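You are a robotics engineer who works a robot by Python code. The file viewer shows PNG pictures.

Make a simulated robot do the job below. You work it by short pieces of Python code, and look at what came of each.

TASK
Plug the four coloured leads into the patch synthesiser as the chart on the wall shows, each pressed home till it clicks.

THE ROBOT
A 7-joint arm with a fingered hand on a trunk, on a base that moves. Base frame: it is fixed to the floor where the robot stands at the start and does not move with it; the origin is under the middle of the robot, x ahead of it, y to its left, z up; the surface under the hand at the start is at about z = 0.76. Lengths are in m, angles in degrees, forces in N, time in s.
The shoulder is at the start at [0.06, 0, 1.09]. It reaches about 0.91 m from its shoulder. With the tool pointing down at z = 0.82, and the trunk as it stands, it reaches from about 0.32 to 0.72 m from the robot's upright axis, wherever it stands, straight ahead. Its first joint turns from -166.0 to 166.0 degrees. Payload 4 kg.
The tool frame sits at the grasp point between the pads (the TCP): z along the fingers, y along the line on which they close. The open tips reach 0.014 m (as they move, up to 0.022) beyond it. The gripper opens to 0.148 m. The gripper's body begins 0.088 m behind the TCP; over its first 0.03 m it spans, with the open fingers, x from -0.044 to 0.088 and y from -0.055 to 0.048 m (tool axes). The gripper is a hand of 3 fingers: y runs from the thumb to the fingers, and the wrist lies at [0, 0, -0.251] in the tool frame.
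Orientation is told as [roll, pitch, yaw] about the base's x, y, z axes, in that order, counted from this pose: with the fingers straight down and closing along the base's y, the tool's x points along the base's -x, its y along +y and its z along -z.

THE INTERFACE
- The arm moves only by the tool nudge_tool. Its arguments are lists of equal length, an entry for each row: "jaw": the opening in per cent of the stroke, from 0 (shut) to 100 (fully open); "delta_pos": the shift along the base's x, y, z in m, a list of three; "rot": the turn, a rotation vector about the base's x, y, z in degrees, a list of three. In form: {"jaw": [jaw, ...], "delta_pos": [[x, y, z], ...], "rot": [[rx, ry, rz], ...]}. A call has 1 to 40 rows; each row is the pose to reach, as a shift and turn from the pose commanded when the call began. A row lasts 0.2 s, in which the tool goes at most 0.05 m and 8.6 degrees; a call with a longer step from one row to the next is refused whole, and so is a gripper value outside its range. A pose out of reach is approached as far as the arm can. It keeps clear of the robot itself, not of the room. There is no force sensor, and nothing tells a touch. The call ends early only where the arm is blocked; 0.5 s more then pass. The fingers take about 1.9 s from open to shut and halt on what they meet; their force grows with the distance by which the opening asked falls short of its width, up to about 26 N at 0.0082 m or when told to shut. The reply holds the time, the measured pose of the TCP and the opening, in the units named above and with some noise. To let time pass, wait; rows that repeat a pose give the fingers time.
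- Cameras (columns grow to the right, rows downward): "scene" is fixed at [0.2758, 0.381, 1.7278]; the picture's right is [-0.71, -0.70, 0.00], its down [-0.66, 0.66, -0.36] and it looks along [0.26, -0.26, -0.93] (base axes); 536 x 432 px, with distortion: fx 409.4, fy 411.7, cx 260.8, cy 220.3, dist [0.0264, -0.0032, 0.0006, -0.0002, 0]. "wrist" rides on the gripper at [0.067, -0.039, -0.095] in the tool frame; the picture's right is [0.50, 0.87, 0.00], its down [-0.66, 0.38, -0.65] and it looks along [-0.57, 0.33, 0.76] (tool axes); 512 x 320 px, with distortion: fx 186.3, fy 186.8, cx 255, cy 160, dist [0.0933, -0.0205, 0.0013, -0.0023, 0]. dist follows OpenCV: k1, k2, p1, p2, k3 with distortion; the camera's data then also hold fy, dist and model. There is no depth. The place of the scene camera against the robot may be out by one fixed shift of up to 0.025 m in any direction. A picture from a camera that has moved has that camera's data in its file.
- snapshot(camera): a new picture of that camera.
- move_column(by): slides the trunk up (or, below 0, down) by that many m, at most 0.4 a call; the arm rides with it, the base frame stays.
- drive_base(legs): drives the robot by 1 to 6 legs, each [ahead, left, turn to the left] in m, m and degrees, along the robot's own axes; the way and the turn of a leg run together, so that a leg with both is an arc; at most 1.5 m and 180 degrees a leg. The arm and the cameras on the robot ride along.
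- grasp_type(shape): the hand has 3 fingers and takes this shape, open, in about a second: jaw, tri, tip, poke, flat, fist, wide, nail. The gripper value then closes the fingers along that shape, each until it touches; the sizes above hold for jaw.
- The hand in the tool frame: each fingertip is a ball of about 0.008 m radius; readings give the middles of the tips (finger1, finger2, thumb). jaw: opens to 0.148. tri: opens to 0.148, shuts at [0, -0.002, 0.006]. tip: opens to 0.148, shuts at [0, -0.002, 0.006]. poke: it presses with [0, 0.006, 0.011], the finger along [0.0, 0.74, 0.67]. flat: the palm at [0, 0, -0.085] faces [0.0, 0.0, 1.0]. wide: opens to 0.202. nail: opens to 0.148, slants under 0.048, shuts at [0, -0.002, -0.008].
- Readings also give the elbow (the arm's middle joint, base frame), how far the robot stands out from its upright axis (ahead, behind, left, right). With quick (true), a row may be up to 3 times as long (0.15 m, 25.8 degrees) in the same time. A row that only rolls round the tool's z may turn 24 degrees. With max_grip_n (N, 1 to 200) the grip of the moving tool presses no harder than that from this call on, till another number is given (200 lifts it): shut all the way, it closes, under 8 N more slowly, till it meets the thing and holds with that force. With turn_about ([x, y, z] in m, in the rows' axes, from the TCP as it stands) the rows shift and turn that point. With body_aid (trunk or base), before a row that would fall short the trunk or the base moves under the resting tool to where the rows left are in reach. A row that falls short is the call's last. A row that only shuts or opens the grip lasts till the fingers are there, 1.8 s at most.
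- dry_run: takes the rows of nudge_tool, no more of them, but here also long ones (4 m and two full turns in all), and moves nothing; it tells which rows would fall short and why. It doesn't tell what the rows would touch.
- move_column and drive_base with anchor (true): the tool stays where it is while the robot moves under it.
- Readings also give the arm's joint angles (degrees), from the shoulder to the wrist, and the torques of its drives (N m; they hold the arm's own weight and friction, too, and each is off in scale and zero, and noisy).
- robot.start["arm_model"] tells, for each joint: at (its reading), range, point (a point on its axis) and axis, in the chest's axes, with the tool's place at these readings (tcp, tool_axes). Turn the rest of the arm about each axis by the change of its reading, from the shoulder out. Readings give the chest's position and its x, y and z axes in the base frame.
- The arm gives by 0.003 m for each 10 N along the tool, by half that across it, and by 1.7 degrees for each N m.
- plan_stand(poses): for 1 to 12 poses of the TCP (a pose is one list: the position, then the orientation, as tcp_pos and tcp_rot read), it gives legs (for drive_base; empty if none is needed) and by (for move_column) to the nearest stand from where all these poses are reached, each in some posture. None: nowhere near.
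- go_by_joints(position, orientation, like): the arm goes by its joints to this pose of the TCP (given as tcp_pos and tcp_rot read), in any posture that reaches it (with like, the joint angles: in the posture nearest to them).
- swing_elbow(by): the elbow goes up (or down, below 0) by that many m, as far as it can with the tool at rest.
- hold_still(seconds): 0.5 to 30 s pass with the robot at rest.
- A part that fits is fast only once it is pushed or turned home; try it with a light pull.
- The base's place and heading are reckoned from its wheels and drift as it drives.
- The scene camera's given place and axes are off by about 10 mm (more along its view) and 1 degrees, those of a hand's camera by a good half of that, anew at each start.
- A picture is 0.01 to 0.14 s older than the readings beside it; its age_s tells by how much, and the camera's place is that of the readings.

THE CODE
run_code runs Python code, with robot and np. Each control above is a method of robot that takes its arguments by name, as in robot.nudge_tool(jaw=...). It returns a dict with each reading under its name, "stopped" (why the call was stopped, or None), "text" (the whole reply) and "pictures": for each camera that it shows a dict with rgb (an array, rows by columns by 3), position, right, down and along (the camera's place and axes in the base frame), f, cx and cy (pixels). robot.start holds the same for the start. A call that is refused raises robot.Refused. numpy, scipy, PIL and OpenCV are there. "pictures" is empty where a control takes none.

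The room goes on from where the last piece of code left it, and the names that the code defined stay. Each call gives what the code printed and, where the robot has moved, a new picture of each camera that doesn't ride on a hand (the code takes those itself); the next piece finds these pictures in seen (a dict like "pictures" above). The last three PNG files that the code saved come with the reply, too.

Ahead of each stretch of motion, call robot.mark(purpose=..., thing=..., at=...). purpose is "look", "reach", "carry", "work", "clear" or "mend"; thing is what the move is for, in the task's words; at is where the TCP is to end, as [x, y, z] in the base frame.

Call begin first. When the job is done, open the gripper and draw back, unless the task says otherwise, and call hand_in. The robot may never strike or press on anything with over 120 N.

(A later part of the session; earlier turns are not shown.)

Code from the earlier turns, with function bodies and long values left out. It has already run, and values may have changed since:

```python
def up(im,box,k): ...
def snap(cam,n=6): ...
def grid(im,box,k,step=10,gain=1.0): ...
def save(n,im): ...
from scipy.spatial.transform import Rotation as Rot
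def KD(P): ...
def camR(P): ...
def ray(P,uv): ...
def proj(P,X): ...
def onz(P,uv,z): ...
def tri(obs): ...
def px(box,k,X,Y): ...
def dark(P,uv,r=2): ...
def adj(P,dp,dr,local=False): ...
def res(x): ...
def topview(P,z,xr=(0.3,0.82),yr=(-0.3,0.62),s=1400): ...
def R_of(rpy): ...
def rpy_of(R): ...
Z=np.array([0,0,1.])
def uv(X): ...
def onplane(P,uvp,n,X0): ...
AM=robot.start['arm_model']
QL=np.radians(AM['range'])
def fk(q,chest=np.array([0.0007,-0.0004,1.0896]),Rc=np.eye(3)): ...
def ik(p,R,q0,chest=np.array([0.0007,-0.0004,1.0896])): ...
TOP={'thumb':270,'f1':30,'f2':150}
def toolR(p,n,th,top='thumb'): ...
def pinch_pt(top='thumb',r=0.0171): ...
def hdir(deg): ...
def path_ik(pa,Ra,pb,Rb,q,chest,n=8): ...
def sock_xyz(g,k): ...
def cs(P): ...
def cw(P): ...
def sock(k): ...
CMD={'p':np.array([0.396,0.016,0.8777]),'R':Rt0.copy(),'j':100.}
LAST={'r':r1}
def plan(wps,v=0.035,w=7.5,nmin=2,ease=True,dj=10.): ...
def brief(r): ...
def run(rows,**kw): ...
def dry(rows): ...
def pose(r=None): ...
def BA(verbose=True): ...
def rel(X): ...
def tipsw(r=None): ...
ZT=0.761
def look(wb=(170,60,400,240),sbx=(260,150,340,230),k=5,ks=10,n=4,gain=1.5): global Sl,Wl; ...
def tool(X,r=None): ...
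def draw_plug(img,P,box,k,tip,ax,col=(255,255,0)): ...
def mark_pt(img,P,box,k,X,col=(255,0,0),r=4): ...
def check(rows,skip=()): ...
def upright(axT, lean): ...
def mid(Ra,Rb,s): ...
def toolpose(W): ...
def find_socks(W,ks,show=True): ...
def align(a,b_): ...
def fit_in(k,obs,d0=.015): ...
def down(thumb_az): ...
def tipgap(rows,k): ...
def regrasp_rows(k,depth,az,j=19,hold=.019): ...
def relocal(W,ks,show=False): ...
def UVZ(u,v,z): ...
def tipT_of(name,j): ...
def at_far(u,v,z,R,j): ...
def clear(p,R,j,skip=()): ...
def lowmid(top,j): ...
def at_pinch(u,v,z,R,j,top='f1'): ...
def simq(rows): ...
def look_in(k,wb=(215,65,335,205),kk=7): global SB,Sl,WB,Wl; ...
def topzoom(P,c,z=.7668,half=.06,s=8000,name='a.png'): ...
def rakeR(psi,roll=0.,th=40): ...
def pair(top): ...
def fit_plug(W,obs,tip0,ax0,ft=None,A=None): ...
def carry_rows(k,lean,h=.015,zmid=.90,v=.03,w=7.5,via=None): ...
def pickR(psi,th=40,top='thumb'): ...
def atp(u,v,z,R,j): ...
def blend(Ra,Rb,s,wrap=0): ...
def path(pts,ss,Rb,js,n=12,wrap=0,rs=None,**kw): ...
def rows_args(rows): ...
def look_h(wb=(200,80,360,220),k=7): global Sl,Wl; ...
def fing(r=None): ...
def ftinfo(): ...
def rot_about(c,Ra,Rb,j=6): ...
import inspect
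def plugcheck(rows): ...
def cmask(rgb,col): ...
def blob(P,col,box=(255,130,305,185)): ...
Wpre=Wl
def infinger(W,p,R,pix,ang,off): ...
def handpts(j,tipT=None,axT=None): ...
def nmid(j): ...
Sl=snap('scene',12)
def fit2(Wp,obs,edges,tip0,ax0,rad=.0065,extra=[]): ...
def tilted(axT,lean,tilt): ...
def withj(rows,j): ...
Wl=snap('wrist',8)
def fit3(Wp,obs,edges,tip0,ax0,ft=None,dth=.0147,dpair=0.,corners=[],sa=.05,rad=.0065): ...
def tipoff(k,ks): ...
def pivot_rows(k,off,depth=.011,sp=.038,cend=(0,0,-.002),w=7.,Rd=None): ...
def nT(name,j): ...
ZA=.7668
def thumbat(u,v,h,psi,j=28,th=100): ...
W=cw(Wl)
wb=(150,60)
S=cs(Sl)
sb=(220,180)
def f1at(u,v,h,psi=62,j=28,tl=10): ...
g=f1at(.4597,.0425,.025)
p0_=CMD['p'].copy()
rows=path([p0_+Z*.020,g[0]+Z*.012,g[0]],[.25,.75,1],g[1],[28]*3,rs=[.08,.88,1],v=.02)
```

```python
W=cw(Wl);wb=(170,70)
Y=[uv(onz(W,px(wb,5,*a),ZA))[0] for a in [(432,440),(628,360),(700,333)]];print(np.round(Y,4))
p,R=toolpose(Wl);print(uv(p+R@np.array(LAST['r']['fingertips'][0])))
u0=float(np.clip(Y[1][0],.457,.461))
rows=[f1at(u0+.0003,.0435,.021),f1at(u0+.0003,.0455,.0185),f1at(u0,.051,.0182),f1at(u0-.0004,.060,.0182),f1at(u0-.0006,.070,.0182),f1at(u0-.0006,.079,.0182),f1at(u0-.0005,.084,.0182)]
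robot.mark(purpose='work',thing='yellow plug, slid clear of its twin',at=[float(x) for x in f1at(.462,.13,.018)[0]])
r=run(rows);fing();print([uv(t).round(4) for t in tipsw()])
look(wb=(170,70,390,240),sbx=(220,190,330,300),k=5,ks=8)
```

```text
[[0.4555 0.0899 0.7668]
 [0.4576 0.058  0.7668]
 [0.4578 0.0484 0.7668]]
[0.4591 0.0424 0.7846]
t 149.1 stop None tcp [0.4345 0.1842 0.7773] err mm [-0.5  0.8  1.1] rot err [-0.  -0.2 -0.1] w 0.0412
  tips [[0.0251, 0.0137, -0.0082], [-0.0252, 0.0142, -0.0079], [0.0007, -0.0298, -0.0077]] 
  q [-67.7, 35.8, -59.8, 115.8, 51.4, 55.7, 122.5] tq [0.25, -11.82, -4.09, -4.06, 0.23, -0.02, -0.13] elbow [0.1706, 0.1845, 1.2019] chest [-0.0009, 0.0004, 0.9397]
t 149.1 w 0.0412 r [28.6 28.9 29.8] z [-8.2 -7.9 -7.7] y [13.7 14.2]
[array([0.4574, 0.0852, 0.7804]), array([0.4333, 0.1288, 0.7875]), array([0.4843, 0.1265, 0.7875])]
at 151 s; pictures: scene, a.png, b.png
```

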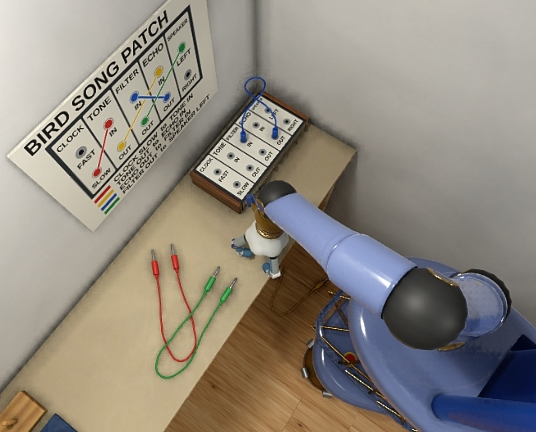

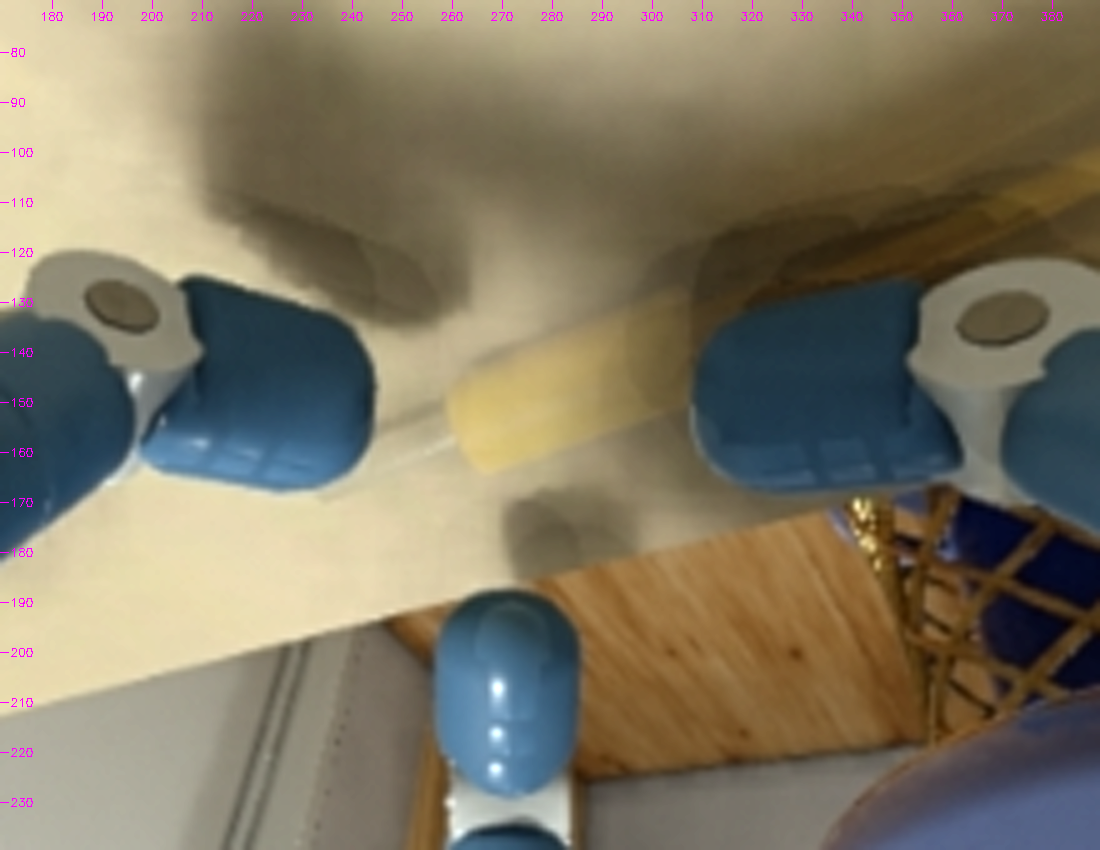

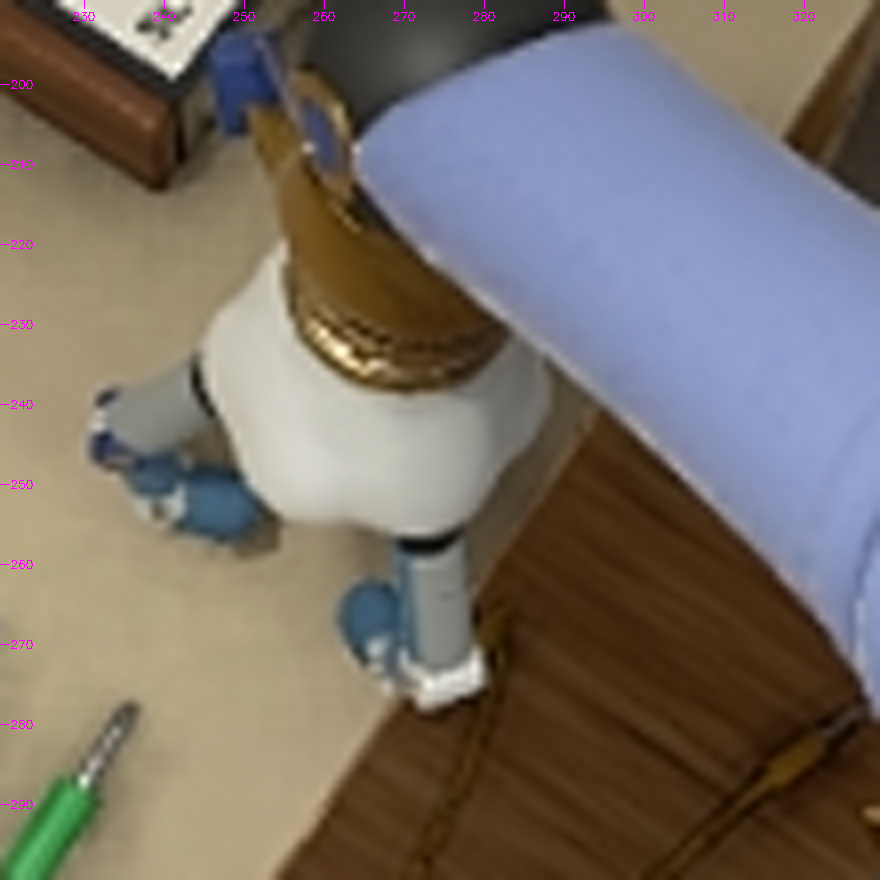

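```python
Sl=snap('scene',12);Wl=snap('wrist',4)
save('a.png',grid(Sl['rgb'],(220,230,380,390),6,step=10,gain=2.2));save('b.png',grid(Wl['rgb'],(0,0,512,320),2,step=40,gain=1.2))
save('c.png',grid(Sl['rgb'],(0,0,536,432),2,step=40,gain=1.3))
print(LAST['r']['text'])
```

```text
time_s: 149.1
tcp_pos: [0.4345, 0.1842, 0.7773]
tcp_rot: [-5.2, -8.5, 127.2]
width: 0.0412
shape: nail
fingertips: [[0.0251, 0.0137, -0.0082], [-0.0252, 0.0142, -0.0079], [0.0007, -0.0298, -0.0077]]
joint angles: [-67.7, 35.8, -59.8, 115.8, 51.4, 55.7, 122.5]
joint torques: [0.25, -11.82, -4.09, -4.06, 0.23, -0.02, -0.13]
elbow: [0.1706, 0.1845, 1.2019]
joints allow a turn about the tool's z of: [60.0, -360.0]
trunk travel left (down, up): [-0.375, 0.215]
robot x, y, heading: [-0.0035, 0.0006, 0.0]
stands out: [0.538, 0.285, 0.335, 0.261]
chest position: [-0.0009, 0.0004, 0.9397]
chest axes: [[1.0, 0.0, 0.0], [0.0, 1.0, -0.0002], [0.0, 0.0002, 1.0]]
at 151 s; pictures: a.png, b.png, c.png
```

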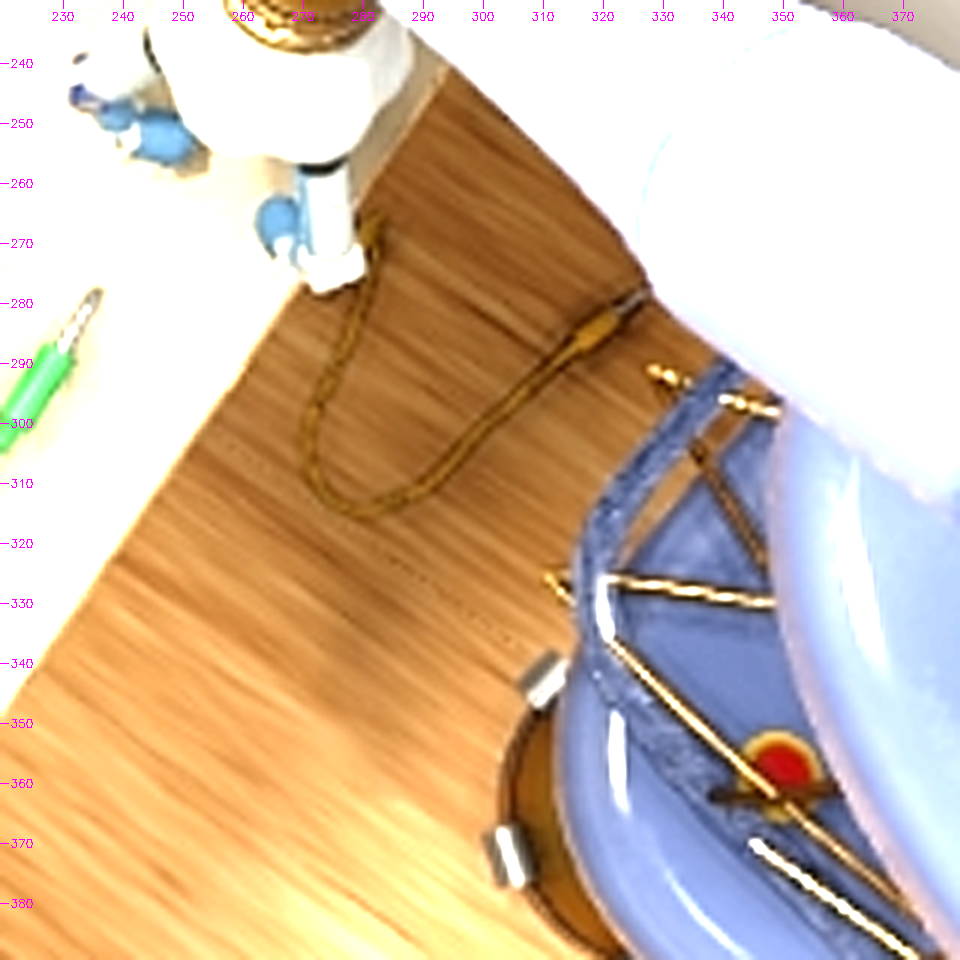

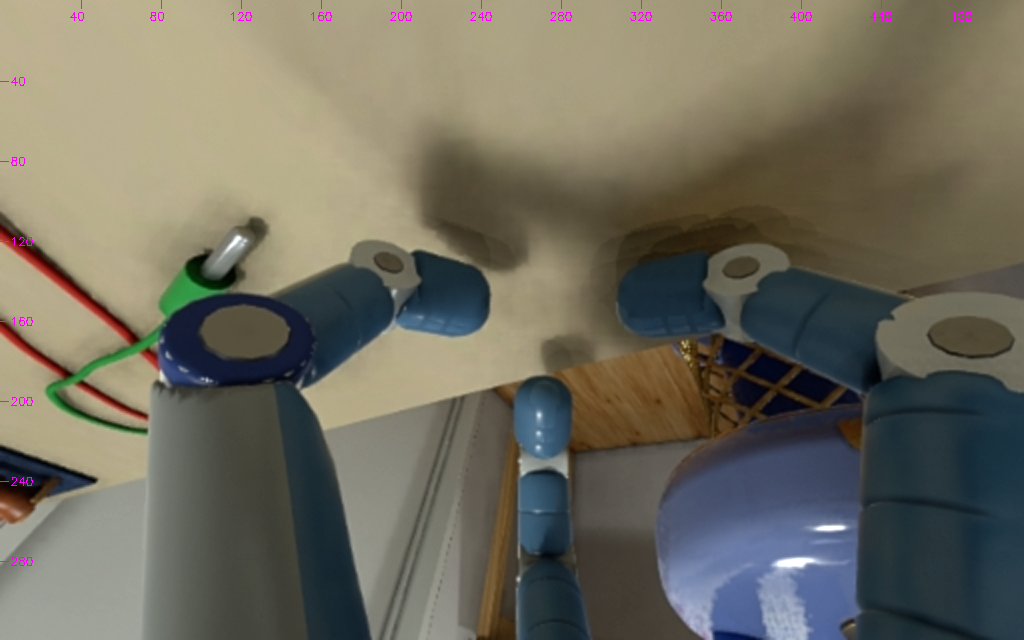

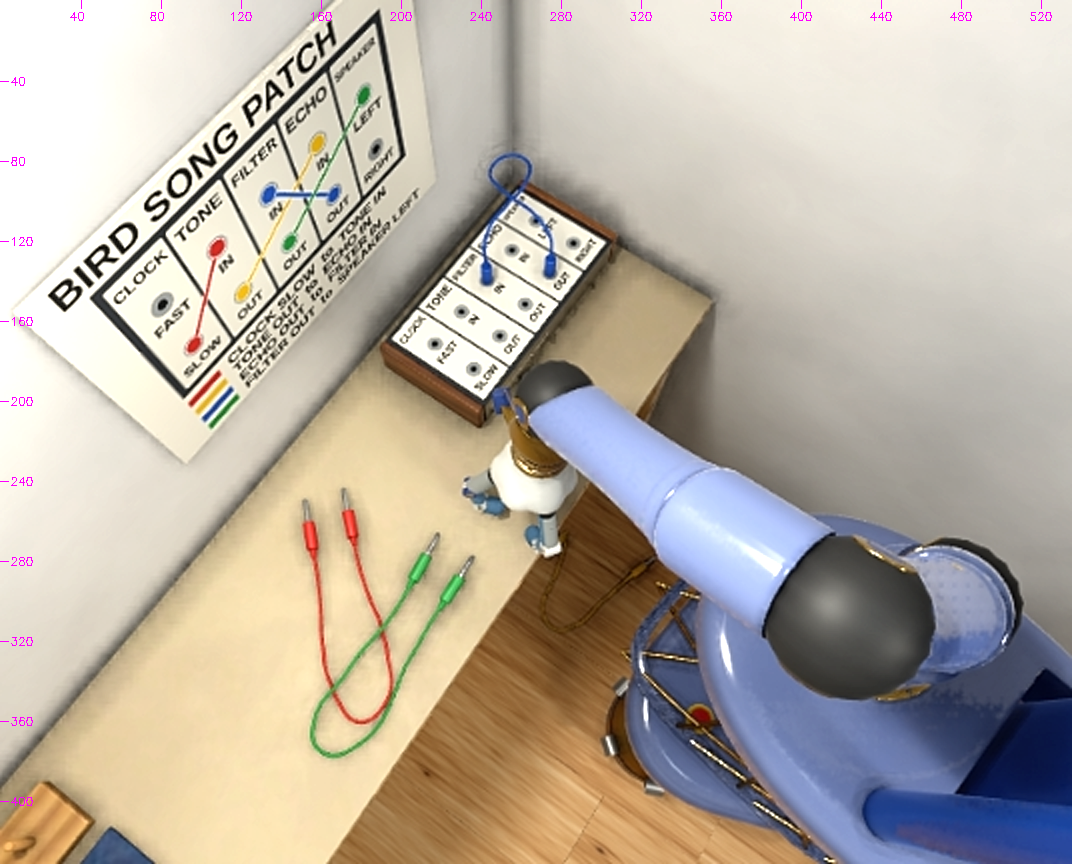

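```python
S=cs(Sl);sb=(220,230)
FL={}
for nm,a in [('A tip',(640,296)),('A front',(612,318)),('A rear',(578,343)),('B rear',(371,250)),('B',(371,222)),('loop',(358,514)),('loopL',(310,440))]:
    FL[nm]=onz(S,px(sb,6,*a),.0065)[0];print(nm,FL[nm].round(3),uv(FL[nm]).round(3))
d=FL['A tip']-FL['A rear'];print('A az',np.degrees(np.arctan2(d[1],d[0])),np.linalg.norm(d))
print(AM);print(QL)
```

```text
A tip [ 0.311 -0.098  0.006] [ 0.292 -0.145  0.006]
A front [ 0.315 -0.073  0.006] [ 0.3   -0.121  0.006]
A rear [ 0.321 -0.043  0.006] [ 0.31  -0.092  0.006]
B rear [0.469 0.009 0.006] [ 0.465 -0.063  0.006]
B [ 0.483 -0.006  0.006] [ 0.476 -0.08   0.006]
loop [0.352 0.149 0.006] [0.37  0.093 0.006]
loopL [0.409 0.135 0.006] [0.425 0.07  0.006]
A az -99.78693003714919 0.0560543899860721
{'at': [-6.99, 1.58, -4.32, 121.77, 0.14, 56.66, -87.4], 'range': [[-164.0, 164.0], [-84.0, 118.0], [-147.0, 147.0], [2.0, 147.0], [-164.0, 164.0], [-115.0, 115.0], [-172.0, 172.0]], 'point': [[0.06, -0.0001, -0.1617], [0.06, -0.0001, 0.0002], [0.0627, 0.0003, 0.1011], [0.1056, 0.0027, 0.3357], [0.2121, 0.0076, 0.3093], [0.3956, 0.0159, 0.1884], [0.3956, 0.0159, 0.1184]], 'axis': [[0.0, 0.0001, -1.0], [-0.1217, 0.9926, 0.0001], [0.0274, 0.0033, 0.9996], [-0.0466, 0.9989, -0.002], [0.8346, 0.0378, -0.5496], [-0.0453, 0.999, 0.0], [-0.0001, 0.0, -1.0]], 'slides': [False, False, False, False, False, False, False], 'tcp': [0.3956, 0.0159, -0.0623], 'tool_axes': [[-1.0, 0.0001, 0.0001], [0.0001, 1.0, 0.0], [-0.0001, 0.0, -1.0]]}
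[[-2.8623  2.8623]
 [-1.4661  2.0595]
 [-2.5656  2.5656]
 [ 0.0349  2.5656]
 [-2.8623  2.8623]
 [-2.0071  2.0071]
 [-3.002   3.002 ]]
at 151 s; pictures: none, as the robot has not moved
```

```python
W=cw(Wl)
for a in [(250,192),(270,215),(290,225),(320,222),(350,219)]: print(a,onz(W,np.array(a,float),0).round(2))
W=cw(Wpre)
for a in [(163,147),(165,175),(165,200),(175,225),(235,185),(300,230)]: print('pre',a,onz(W,np.array(a,float),0).round(2))
def rpy_of(R):
    return [float(x) for x in Rot.from_matrix(R@np.diag([-1,1,-1.]).T).as_euler('xyz',degrees=True)]
print(rpy_of(CMD['R']),LAST['r']['tcp_rot'])
axA=hdir(-99.8);RA=toolR(axA,Z,62);pinA=FL['A rear']+axA*.010;cA=pinA+Z*.003-RA@nmid(12)
print(cA,rpy_of(RA))
r=robot.plan_stand(poses=[list(map(float,cA))+rpy_of(RA),list(map(float,cA+Z*.1))+rpy_of(RA),list(map(float,cA+Z*.3))+rpy_of(RA)]);print(r['text'])
```

```text
(250, 192) [[-0.59  0.82 -0.  ]]
(270, 215) [[-0.97  0.79  0.  ]]
(290, 225) [[-1.17  0.65  0.  ]]
(320, 222) [[-1.13  0.37  0.  ]]
(350, 219) [[-1.1   0.13  0.  ]]
pre (163, 147) [[-0.45  0.91  0.  ]]
pre (165, 175) [[-0.73  0.83  0.  ]]
pre (165, 200) [[-1.04  0.76  0.  ]]
pre (175, 225) [[-1.29  0.57  0.  ]]
pre (235, 185) [[-0.32  0.22  0.  ]]
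pre (300, 230) [[-0.29 -0.34  0.  ]]
[-5.038368773297498, -8.64916510528757, 127.2812551424705] [-5.2, -8.5, 127.2]
[ 0.3172 -0.0637  0.0068] [-28.0, -1.2722218725854067e-14, -9.800000000000006]
legs: [[-0.075, 0.0, 0.0]]
by: -0.3
at 151 s; pictures: scene
```

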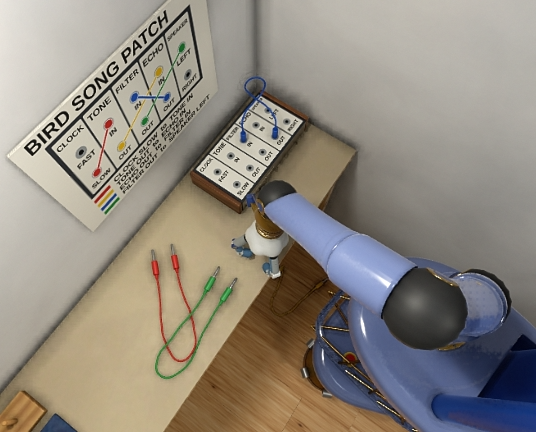

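```python
def sync(r):
    LAST['r']=r;CMD['p'],CMD['R']=pose(r);print(r['stopped'],r['tcp_pos'],r['tcp_rot'],'base',r['robot x, y, heading'],'chest',r['chest position'],'q',r['joint angles'])
robot.mark(purpose='mend',thing='yellow lead, fallen on the floor',at=[float(x) for x in cA])
p0_=CMD['p'].copy()
r=run(plan([(p0_+Z*.05,CMD['R'],28)],v=.03,ease=False))
r=robot.drive_base(legs=[[-.18,0,0]]);sync(r)
Sl=snap('scene',4);save('a.png',grid(Sl['rgb'],(0,0,536,432),2,step=40,gain=1.3))
print(r['text'])
```

```text
t 151.8 stop None tcp [0.4341 0.1825 0.8274] err mm [-0.9 -0.9  1.2] rot err [ 0.  -0.3 -0.1] w 0.0412
  tips [[0.0251, 0.0137, -0.0082], [-0.0252, 0.0142, -0.0079], [0.0007, -0.0298, -0.0077]] 
  q [-72.5, 31.3, -66.1, 113.3, 45.2, 61.0, 127.7] tq [-0.26, -10.33, -4.29, -4.87, 0.11, 0.06, -0.03] elbow [0.1465, 0.169, 1.2205] chest [-0.0008, 0.0004, 0.9404]
None [0.251, 0.1827, 0.8262] [-5.2, -8.7, 127.1] base [-0.1807, -0.0005, 0.0] chest [-0.1827, -0.0009, 0.9395] q [-72.5, 31.4, -66.0, 113.2, 45.2, 61.1, 127.7]
time_s: 153.3
tcp_pos: [0.251, 0.1827, 0.8262]
tcp_rot: [-5.2, -8.7, 127.1]
width: 0.0412
shape: nail
fingertips: [[0.0251, 0.0137, -0.0082], [-0.0252, 0.0142, -0.0079], [0.0007, -0.0298, -0.0077]]
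joint angles: [-72.5, 31.4, -66.0, 113.2, 45.2, 61.1, 127.7]
joint torques: [0.0, -9.99, -3.83, -5.13, 0.12, 0.1, -0.08]
elbow: [-0.0329, 0.1683, 1.2174]
trunk travel left (down, up): [-0.375, 0.215]
robot x, y, heading: [-0.1807, -0.0005, 0.0]
stands out: [0.538, 0.311, 0.335, 0.263]
chest position: [-0.1827, -0.0009, 0.9395]
chest axes: [[1.0, -0.0012, -0.0008], [0.0012, 1.0, -0.0001], [0.0008, 0.0001, 1.0]]
at 153 s; pictures: scene, a.png
```

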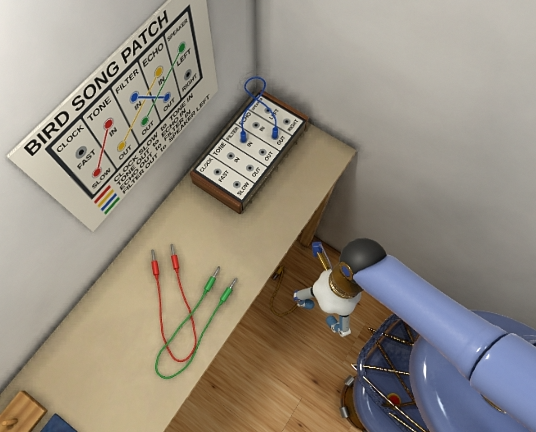

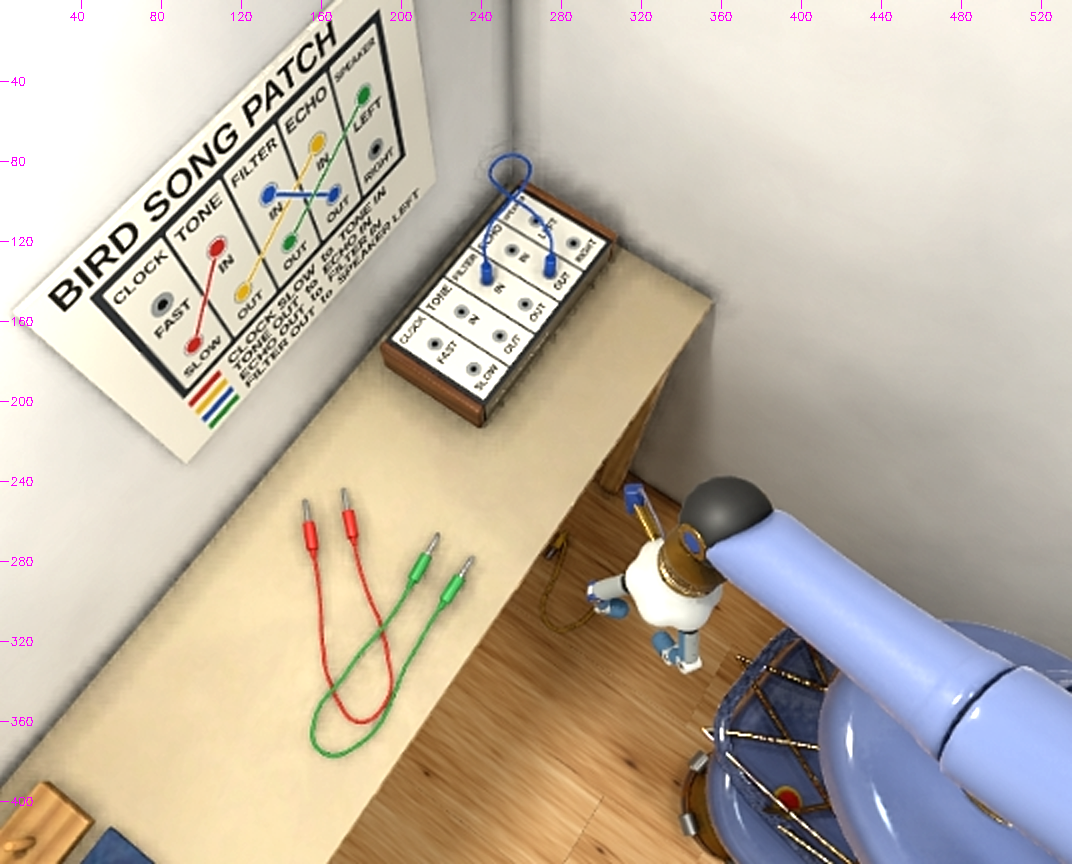

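```python
Sref=snap('scene',12)
r=robot.move_column(by=-.33);sync(r)
preA=cA+Z*.075
p0_=CMD['p'].copy()
for wrap in (0,1,-1):
    rows=path([p0_*.5+preA*.5,preA],[.5,1],RA,[24,21],n=30,wrap=wrap,rs=[.55,1],v=.04,w=8.2)
    print(wrap,len(rows),simq(rows))
```

```text
None [0.2512, 0.1821, 0.4984] [-5.2, -8.7, 127.1] base [-0.1806, -0.0005, 0.0] chest [-0.1817, -0.0004, 0.611] q [-72.5, 31.3, -66.1, 113.2, 45.1, 61.2, 127.9]
0 19 [-10.  85.  -4.  79. 136. -33. 149.]
1 63 [164. 118.  13. 146. 164.  42. 172.]
-1 30 [ -5.  85.   2.  79. -54.  37. -25.]
at 158 s; pictures: scene
```

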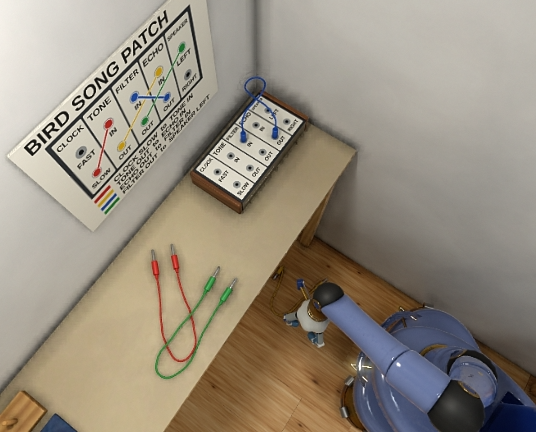

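```python
rows=path([p0_*.5+preA*.5,preA],[.5,1],RA,[24,21],n=30,wrap=-1,rs=[.55,1],v=.04,w=8.2)
t=robot.dry_run(**rows_args(rows))['text'];print(t)
if 'every row is in reach' in t:
    r=run(rows);fing()
    look(wb=(150,30,370,200),sbx=(250,230,380,350),k=5,ks=7,gain=1.8)
    save('c.png',grid(Wl['rgb'],(0,0,512,320),2,step=40,gain=1.4))
```

```text
every row is in reach
fingertips at the last pose, as now bent (base frame): [[0.295, -0.043, 0.081], [0.344, -0.052, 0.081], [0.313, -0.085, 0.101]]
t 164.3 stop None tcp [ 0.3173 -0.0629  0.0805] err mm [ 0.1  0.8 -1.3] rot err [ 0.1  0.1 -0. ] w 0.0321
  tips [[0.0198, 0.0118, -0.0081], [-0.0208, 0.0118, -0.0086], [-0.0003, -0.0238, -0.0083]] 
  q [-19.4, 87.2, -17.4, 78.6, -15.5, 28.4, -49.1] tq [-0.45, -18.11, -3.56, -1.61, -0.18, 0.27, -0.03] elbow [0.1997, 0.1007, 0.5928] chest [-0.1816, -0.0004, 0.6112]
t 164.3 w 0.0321 r [23.  23.9 23.8] z [-8.1 -8.6 -8.3] y [11.8 11.8]
at 164 s; pictures: scene, a.png, b.png, c.png
```

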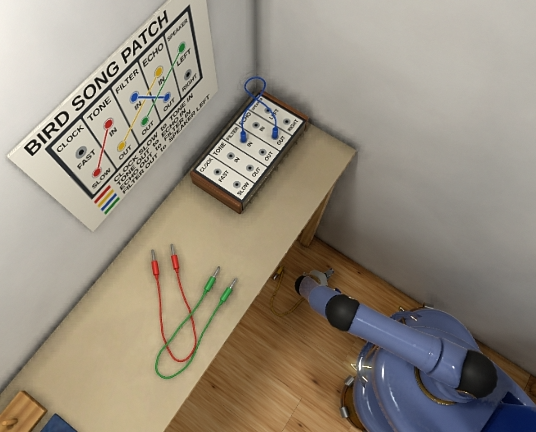

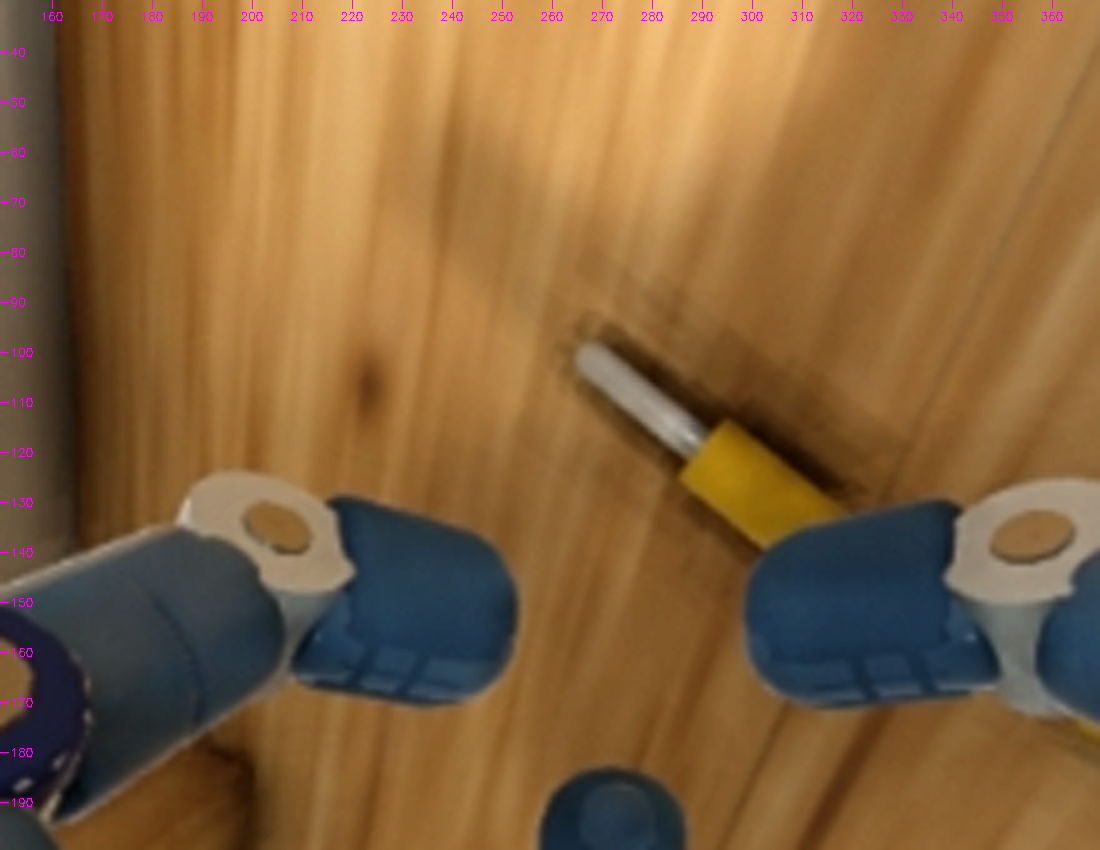

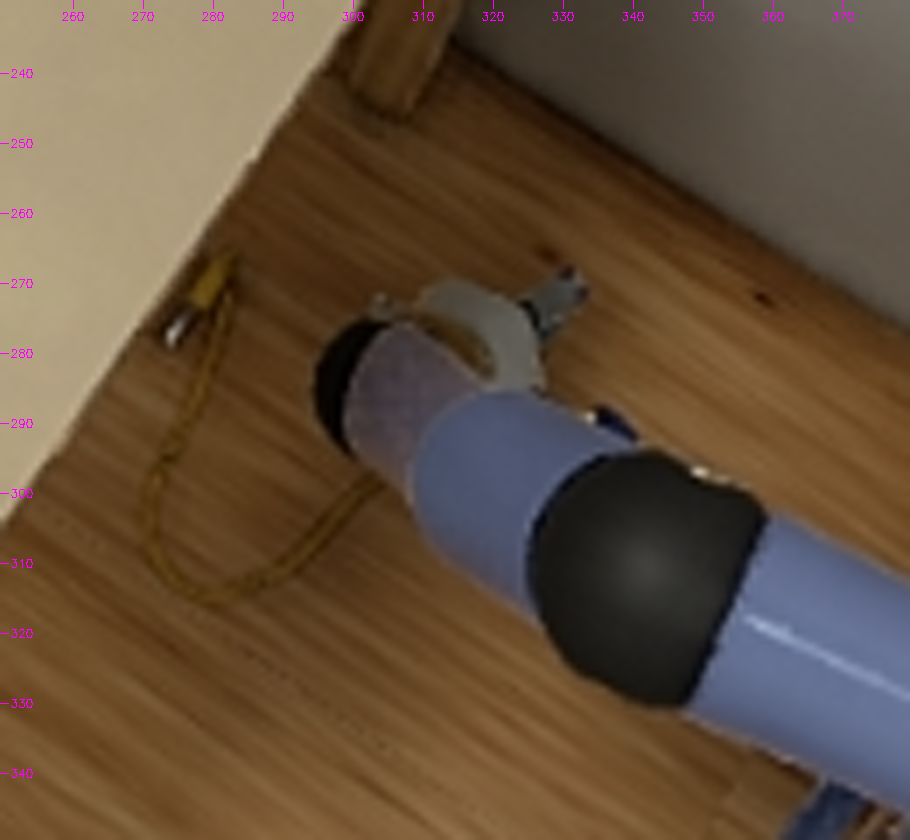

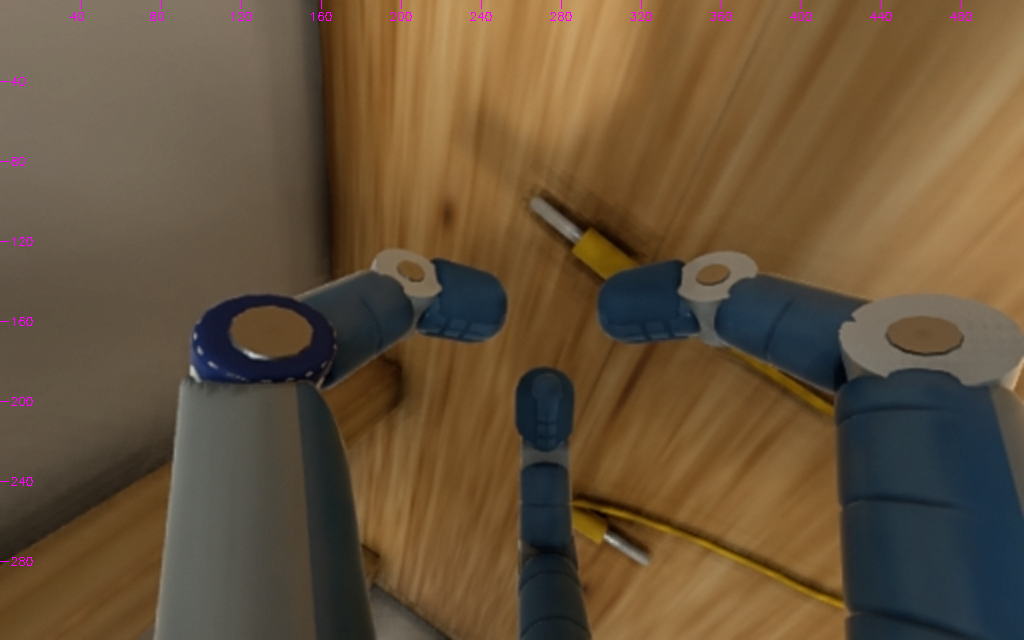

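```python
W=cw(Wl);wb=(150,30)
tA=onz(W,px(wb,5,592,358),.0065)[0];fA=onz(W,px(wb,5,704,450),.0065)[0];eA=onz(W,px(wb,5,805,532),.0065)[0]
print(tA,fA,eA,np.linalg.norm(tA-fA));axA=(tA-eA)/np.linalg.norm(tA-eA);azA=np.degrees(np.arctan2(axA[1],axA[0]));print(azA)
Wf1=Wl
def n2(rear,ax,zs,j=12,s=.0105,th=62,h=.0095):
    R=toolR(ax*[1,1,0],Z,th);P=rear+ax*s;P=np.array([P[0],P[1],zs+h]);return P-R@nmid(j),R
rA=fA-axA*.032
cA,RA=n2(rA,axA,0.)
rows=plan([(cA+Z*.05,mid(CMD['R'],RA,.8),21),(cA+Z*.020,RA,21)],v=.02,ease=False)
robot.mark(purpose='reach',thing='plug of the yellow lead, on the floor',at=[float(x) for x in cA])
r=run(rows);fing();print(tipsw())
look(wb=(190,70,390,230),sbx=(250,230,380,350),k=5,ks=7,gain=1.8)
```

```text
[ 0.3063 -0.1018  0.0065] [ 0.3111 -0.0748  0.0065] [ 0.3153 -0.0509  0.0065] 0.02748147514485397
-99.944869857253
t 165.4 stop None tcp [ 0.3129 -0.0637  0.0248] err mm [ 0.   0.7 -2. ] rot err [ 0.   0.2 -0.1] w 0.0321
  tips [[0.0198, 0.0118, -0.0081], [-0.0208, 0.0118, -0.0086], [-0.0003, -0.0238, -0.0083]] 
  q [-18.4, 96.5, -17.0, 68.7, -15.3, 29.3, -47.4] tq [-0.44, -17.8, -3.01, -1.79, -0.26, 0.31, -0.05] elbow [0.1948, 0.0963, 0.539] chest [-0.1816, -0.0004, 0.6112]
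t 165.4 w 0.0321 r [23.  23.9 23.8] z [-8.1 -8.6 -8.3] y [11.8 11.8]
[[ 0.2959 -0.0463  0.0265]
 [ 0.3359 -0.0531  0.0268]
 [ 0.3103 -0.0806  0.0433]]
at 165 s; pictures: scene, a.png, b.png
```

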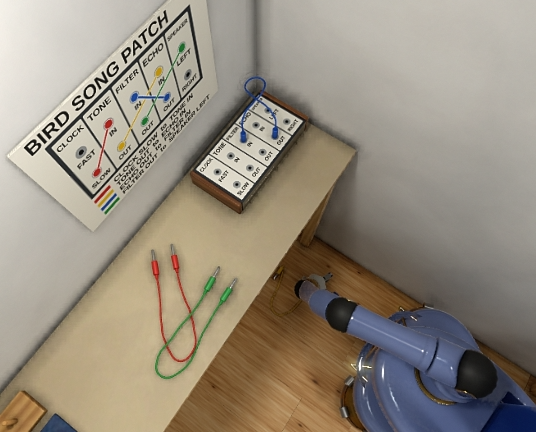

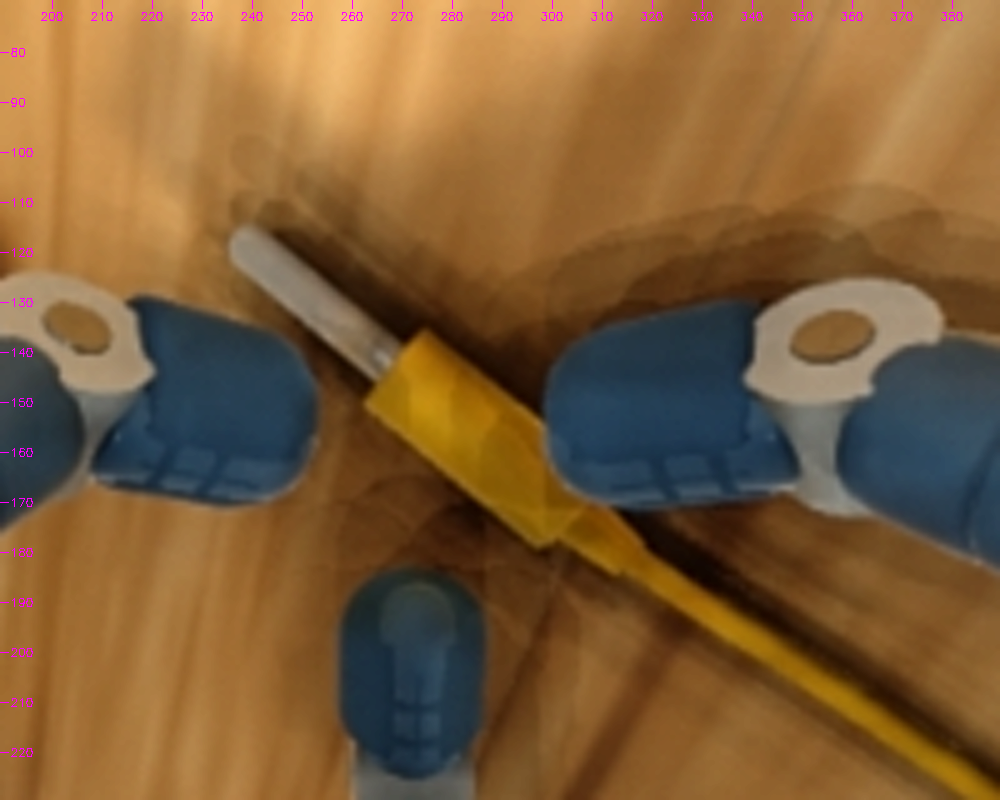

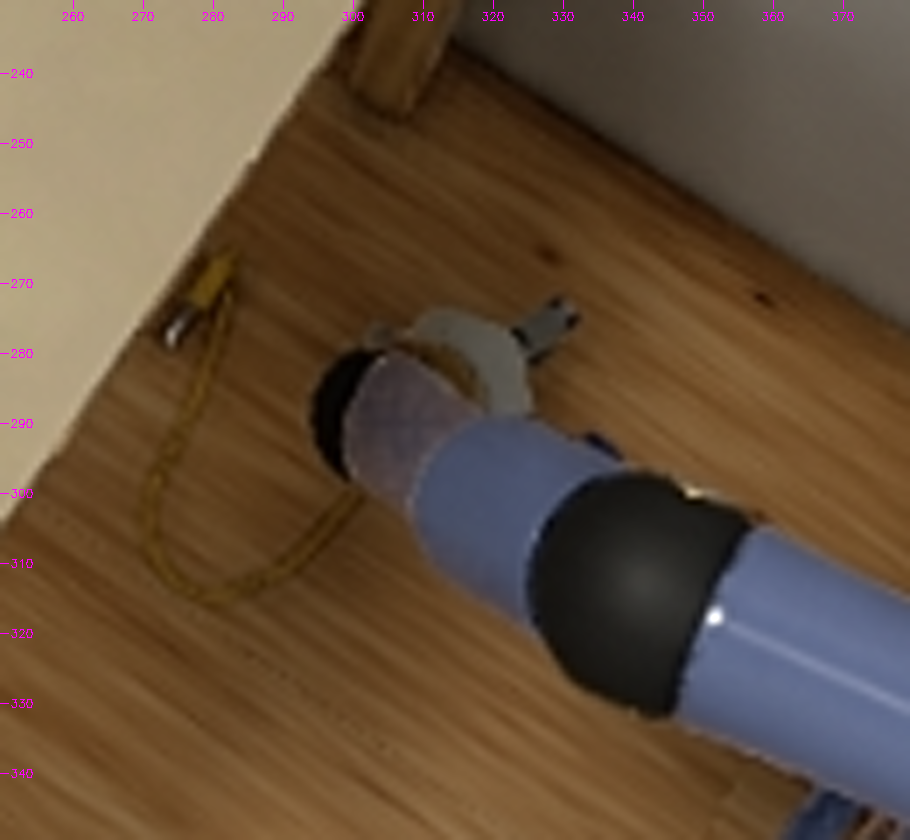

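```python
W=cw(Wl);W1_=cw(Wf1);wb=(190,70)
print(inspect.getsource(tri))
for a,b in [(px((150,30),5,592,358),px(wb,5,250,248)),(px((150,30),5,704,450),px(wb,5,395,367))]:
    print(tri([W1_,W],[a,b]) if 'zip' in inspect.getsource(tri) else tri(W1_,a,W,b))
tA=onz(W,px(wb,5,250,248),.0065)[0];fA=onz(W,px(wb,5,395,367),.0065)[0];rA=onz(W,px(wb,5,571,513),.0065)[0]
print(tA,fA,rA,np.linalg.norm(tA-rA));axA=(tA-rA)/np.linalg.norm(tA-rA);print(np.degrees(np.arctan2(axA[1],axA[0])))
print(toolpose(Wl)[0],CMD['p'])
```

```text
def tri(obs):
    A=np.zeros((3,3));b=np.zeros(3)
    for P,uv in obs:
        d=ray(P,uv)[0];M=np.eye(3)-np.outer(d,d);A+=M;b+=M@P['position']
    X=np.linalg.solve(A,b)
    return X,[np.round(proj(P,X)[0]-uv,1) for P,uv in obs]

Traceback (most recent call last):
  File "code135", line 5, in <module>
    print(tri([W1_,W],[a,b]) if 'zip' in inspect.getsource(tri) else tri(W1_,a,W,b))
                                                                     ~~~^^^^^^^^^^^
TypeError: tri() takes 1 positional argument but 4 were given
at 165 s; pictures: none, as the robot has not moved
```

```python
for a,b in [(px((150,30),5,592,358),px(wb,5,250,248)),(px((150,30),5,704,450),px(wb,5,395,367))]: print(tri([(W1_,a),(W,b)]))
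tA=onz(W,px(wb,5,250,248),.0065)[0];fA=onz(W,px(wb,5,395,367),.0065)[0];rA=onz(W,px(wb,5,571,513),.0065)[0]
print(tA,fA,rA,np.linalg.norm(tA-rA));axA=(tA-rA)/np.linalg.norm(tA-rA);print(np.degrees(np.arctan2(axA[1],axA[0])))
print(toolpose(Wl)[0],CMD['p'])
```

```text
(array([ 0.3043, -0.1   ,  0.0133]), [array([-0. , -0.1]), array([0.1, 0.1])])
(array([ 0.3091, -0.0745,  0.0123]), [array([-0.4, -0.4]), array([0.5, 0.5])])
[ 0.3075 -0.1028  0.0065] [ 0.3119 -0.076   0.0065] [ 0.3175 -0.0444  0.0065] 0.05929808682009909
-99.78177629162082
[ 0.3126 -0.0653  0.0242] [ 0.3129 -0.0644  0.0268]
at 165 s; pictures: none, as the robot has not moved
```

```python
cA,RA=n2(rA+np.array([.0002,.0004,0]),axA,.0015,s=.014,h=.0078)
r=run([(cA+Z*.012,RA,21),(cA+Z*.005,RA,21),(cA+Z*.0015,RA,21),(cA,RA,21)]);fing();print(tipsw())
r=run([(cA,RA,0)],max_grip_n=5);fing();print(tipsw())
Wa=snap('wrist',1);save('c.png',grid(Wa['rgb'],(210,100,370,230),6,gain=1.8))
robot.mark(purpose='carry',thing='yellow lead, from the floor to ECHO IN',at=[float(x) for x in sock('EIN')+Z*.06])
r=run([(cA-Z*.001,RA,0),(cA+Z*.007,RA,0),(cA+Z*.015,RA,0),(cA+Z*.023,RA,0)]);fing();print(tipsw())
look(wb=(210,100,370,230),sbx=(250,230,380,350),k=6,ks=7,gain=1.8,n=2)
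```

```text
t 166.7 stop None tcp [ 0.3143 -0.0686  0.0082] err mm [ 0.8 -0.   1.6] rot err [ 0.2 -0.  -0.1] w 0.031
  tips [[0.0212, 0.0108, -0.0078], [-0.0196, 0.0112, -0.0078], [-0.0003, -0.0238, -0.0083]] 
  q [-17.3, 99.9, -16.8, 64.3, -15.4, 30.0, -47.5] tq [0.47, -16.33, -2.81, -1.18, -0.21, 0.1, -0.05] elbow [0.1892, 0.0864, 0.5183] chest [-0.1817, -0.0004, 0.6112]
t 166.7 w 0.031 r [23.8 22.6 23.8] z [-7.8 -7.8 -8.3] y [10.8 11.2]
[[ 0.2957 -0.052   0.0101]
 [ 0.3359 -0.0586  0.0099]
 [ 0.3116 -0.0856  0.0266]]
t 168.2 stop None tcp [ 0.3129 -0.0687  0.0059] err mm [-0.6 -0.1 -0.7] rot err [ 0.1 -0.  -0.1] w 0.0162
  tips [[0.0128, 0.0062, -0.0091], [-0.0129, 0.006, -0.0092], [-0.0006, -0.0146, -0.009]] 
  q [-17.3, 100.2, -16.9, 64.0, -15.4, 30.2, -47.4] tq [-0.35, -16.96, -2.27, -1.87, -0.13, 0.05, -0.07] elbow [0.192, 0.0857, 0.5187] chest [-0.1817, -0.0004, 0.6112]
t 168.2 w 0.0162 r [14.2 14.2 14.6] z [-9.1 -9.2 -9. ] y [6.2 6. ]
[[ 0.302  -0.0569  0.011 ]
 [ 0.3273 -0.0615  0.0112]
 [ 0.312  -0.0774  0.0207]]
t 169.3 stop None tcp [ 0.3126 -0.0687  0.0273] err mm [-0.9 -0.1 -2.3] rot err [ 0.2 -0.  -0. ] w 0.0144
  tips [[0.0128, 0.0062, -0.0091], [-0.0129, 0.006, -0.0092], [-0.0006, -0.0146, -0.009]] 
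  q [-18.0, 95.9, -17.0, 69.6, -15.8, 28.6, -47.6] tq [0.54, -17.22, -2.74, -2.33, -0.2, 0.38, -0.1] elbow [0.1962, 0.0945, 0.5388] chest [-0.1816, -0.0004, 0.6112]
t 169.3 w 0.0144 r [14.2 14.2 14.6] z [-9.1 -9.2 -9. ] y [6.2 6. ]
[[ 0.3016 -0.0569  0.0325]
 [ 0.3269 -0.0614  0.0326]
 [ 0.3117 -0.0774  0.0421]]
at 169 s; pictures: scene, c.png, a.png, b.png
```

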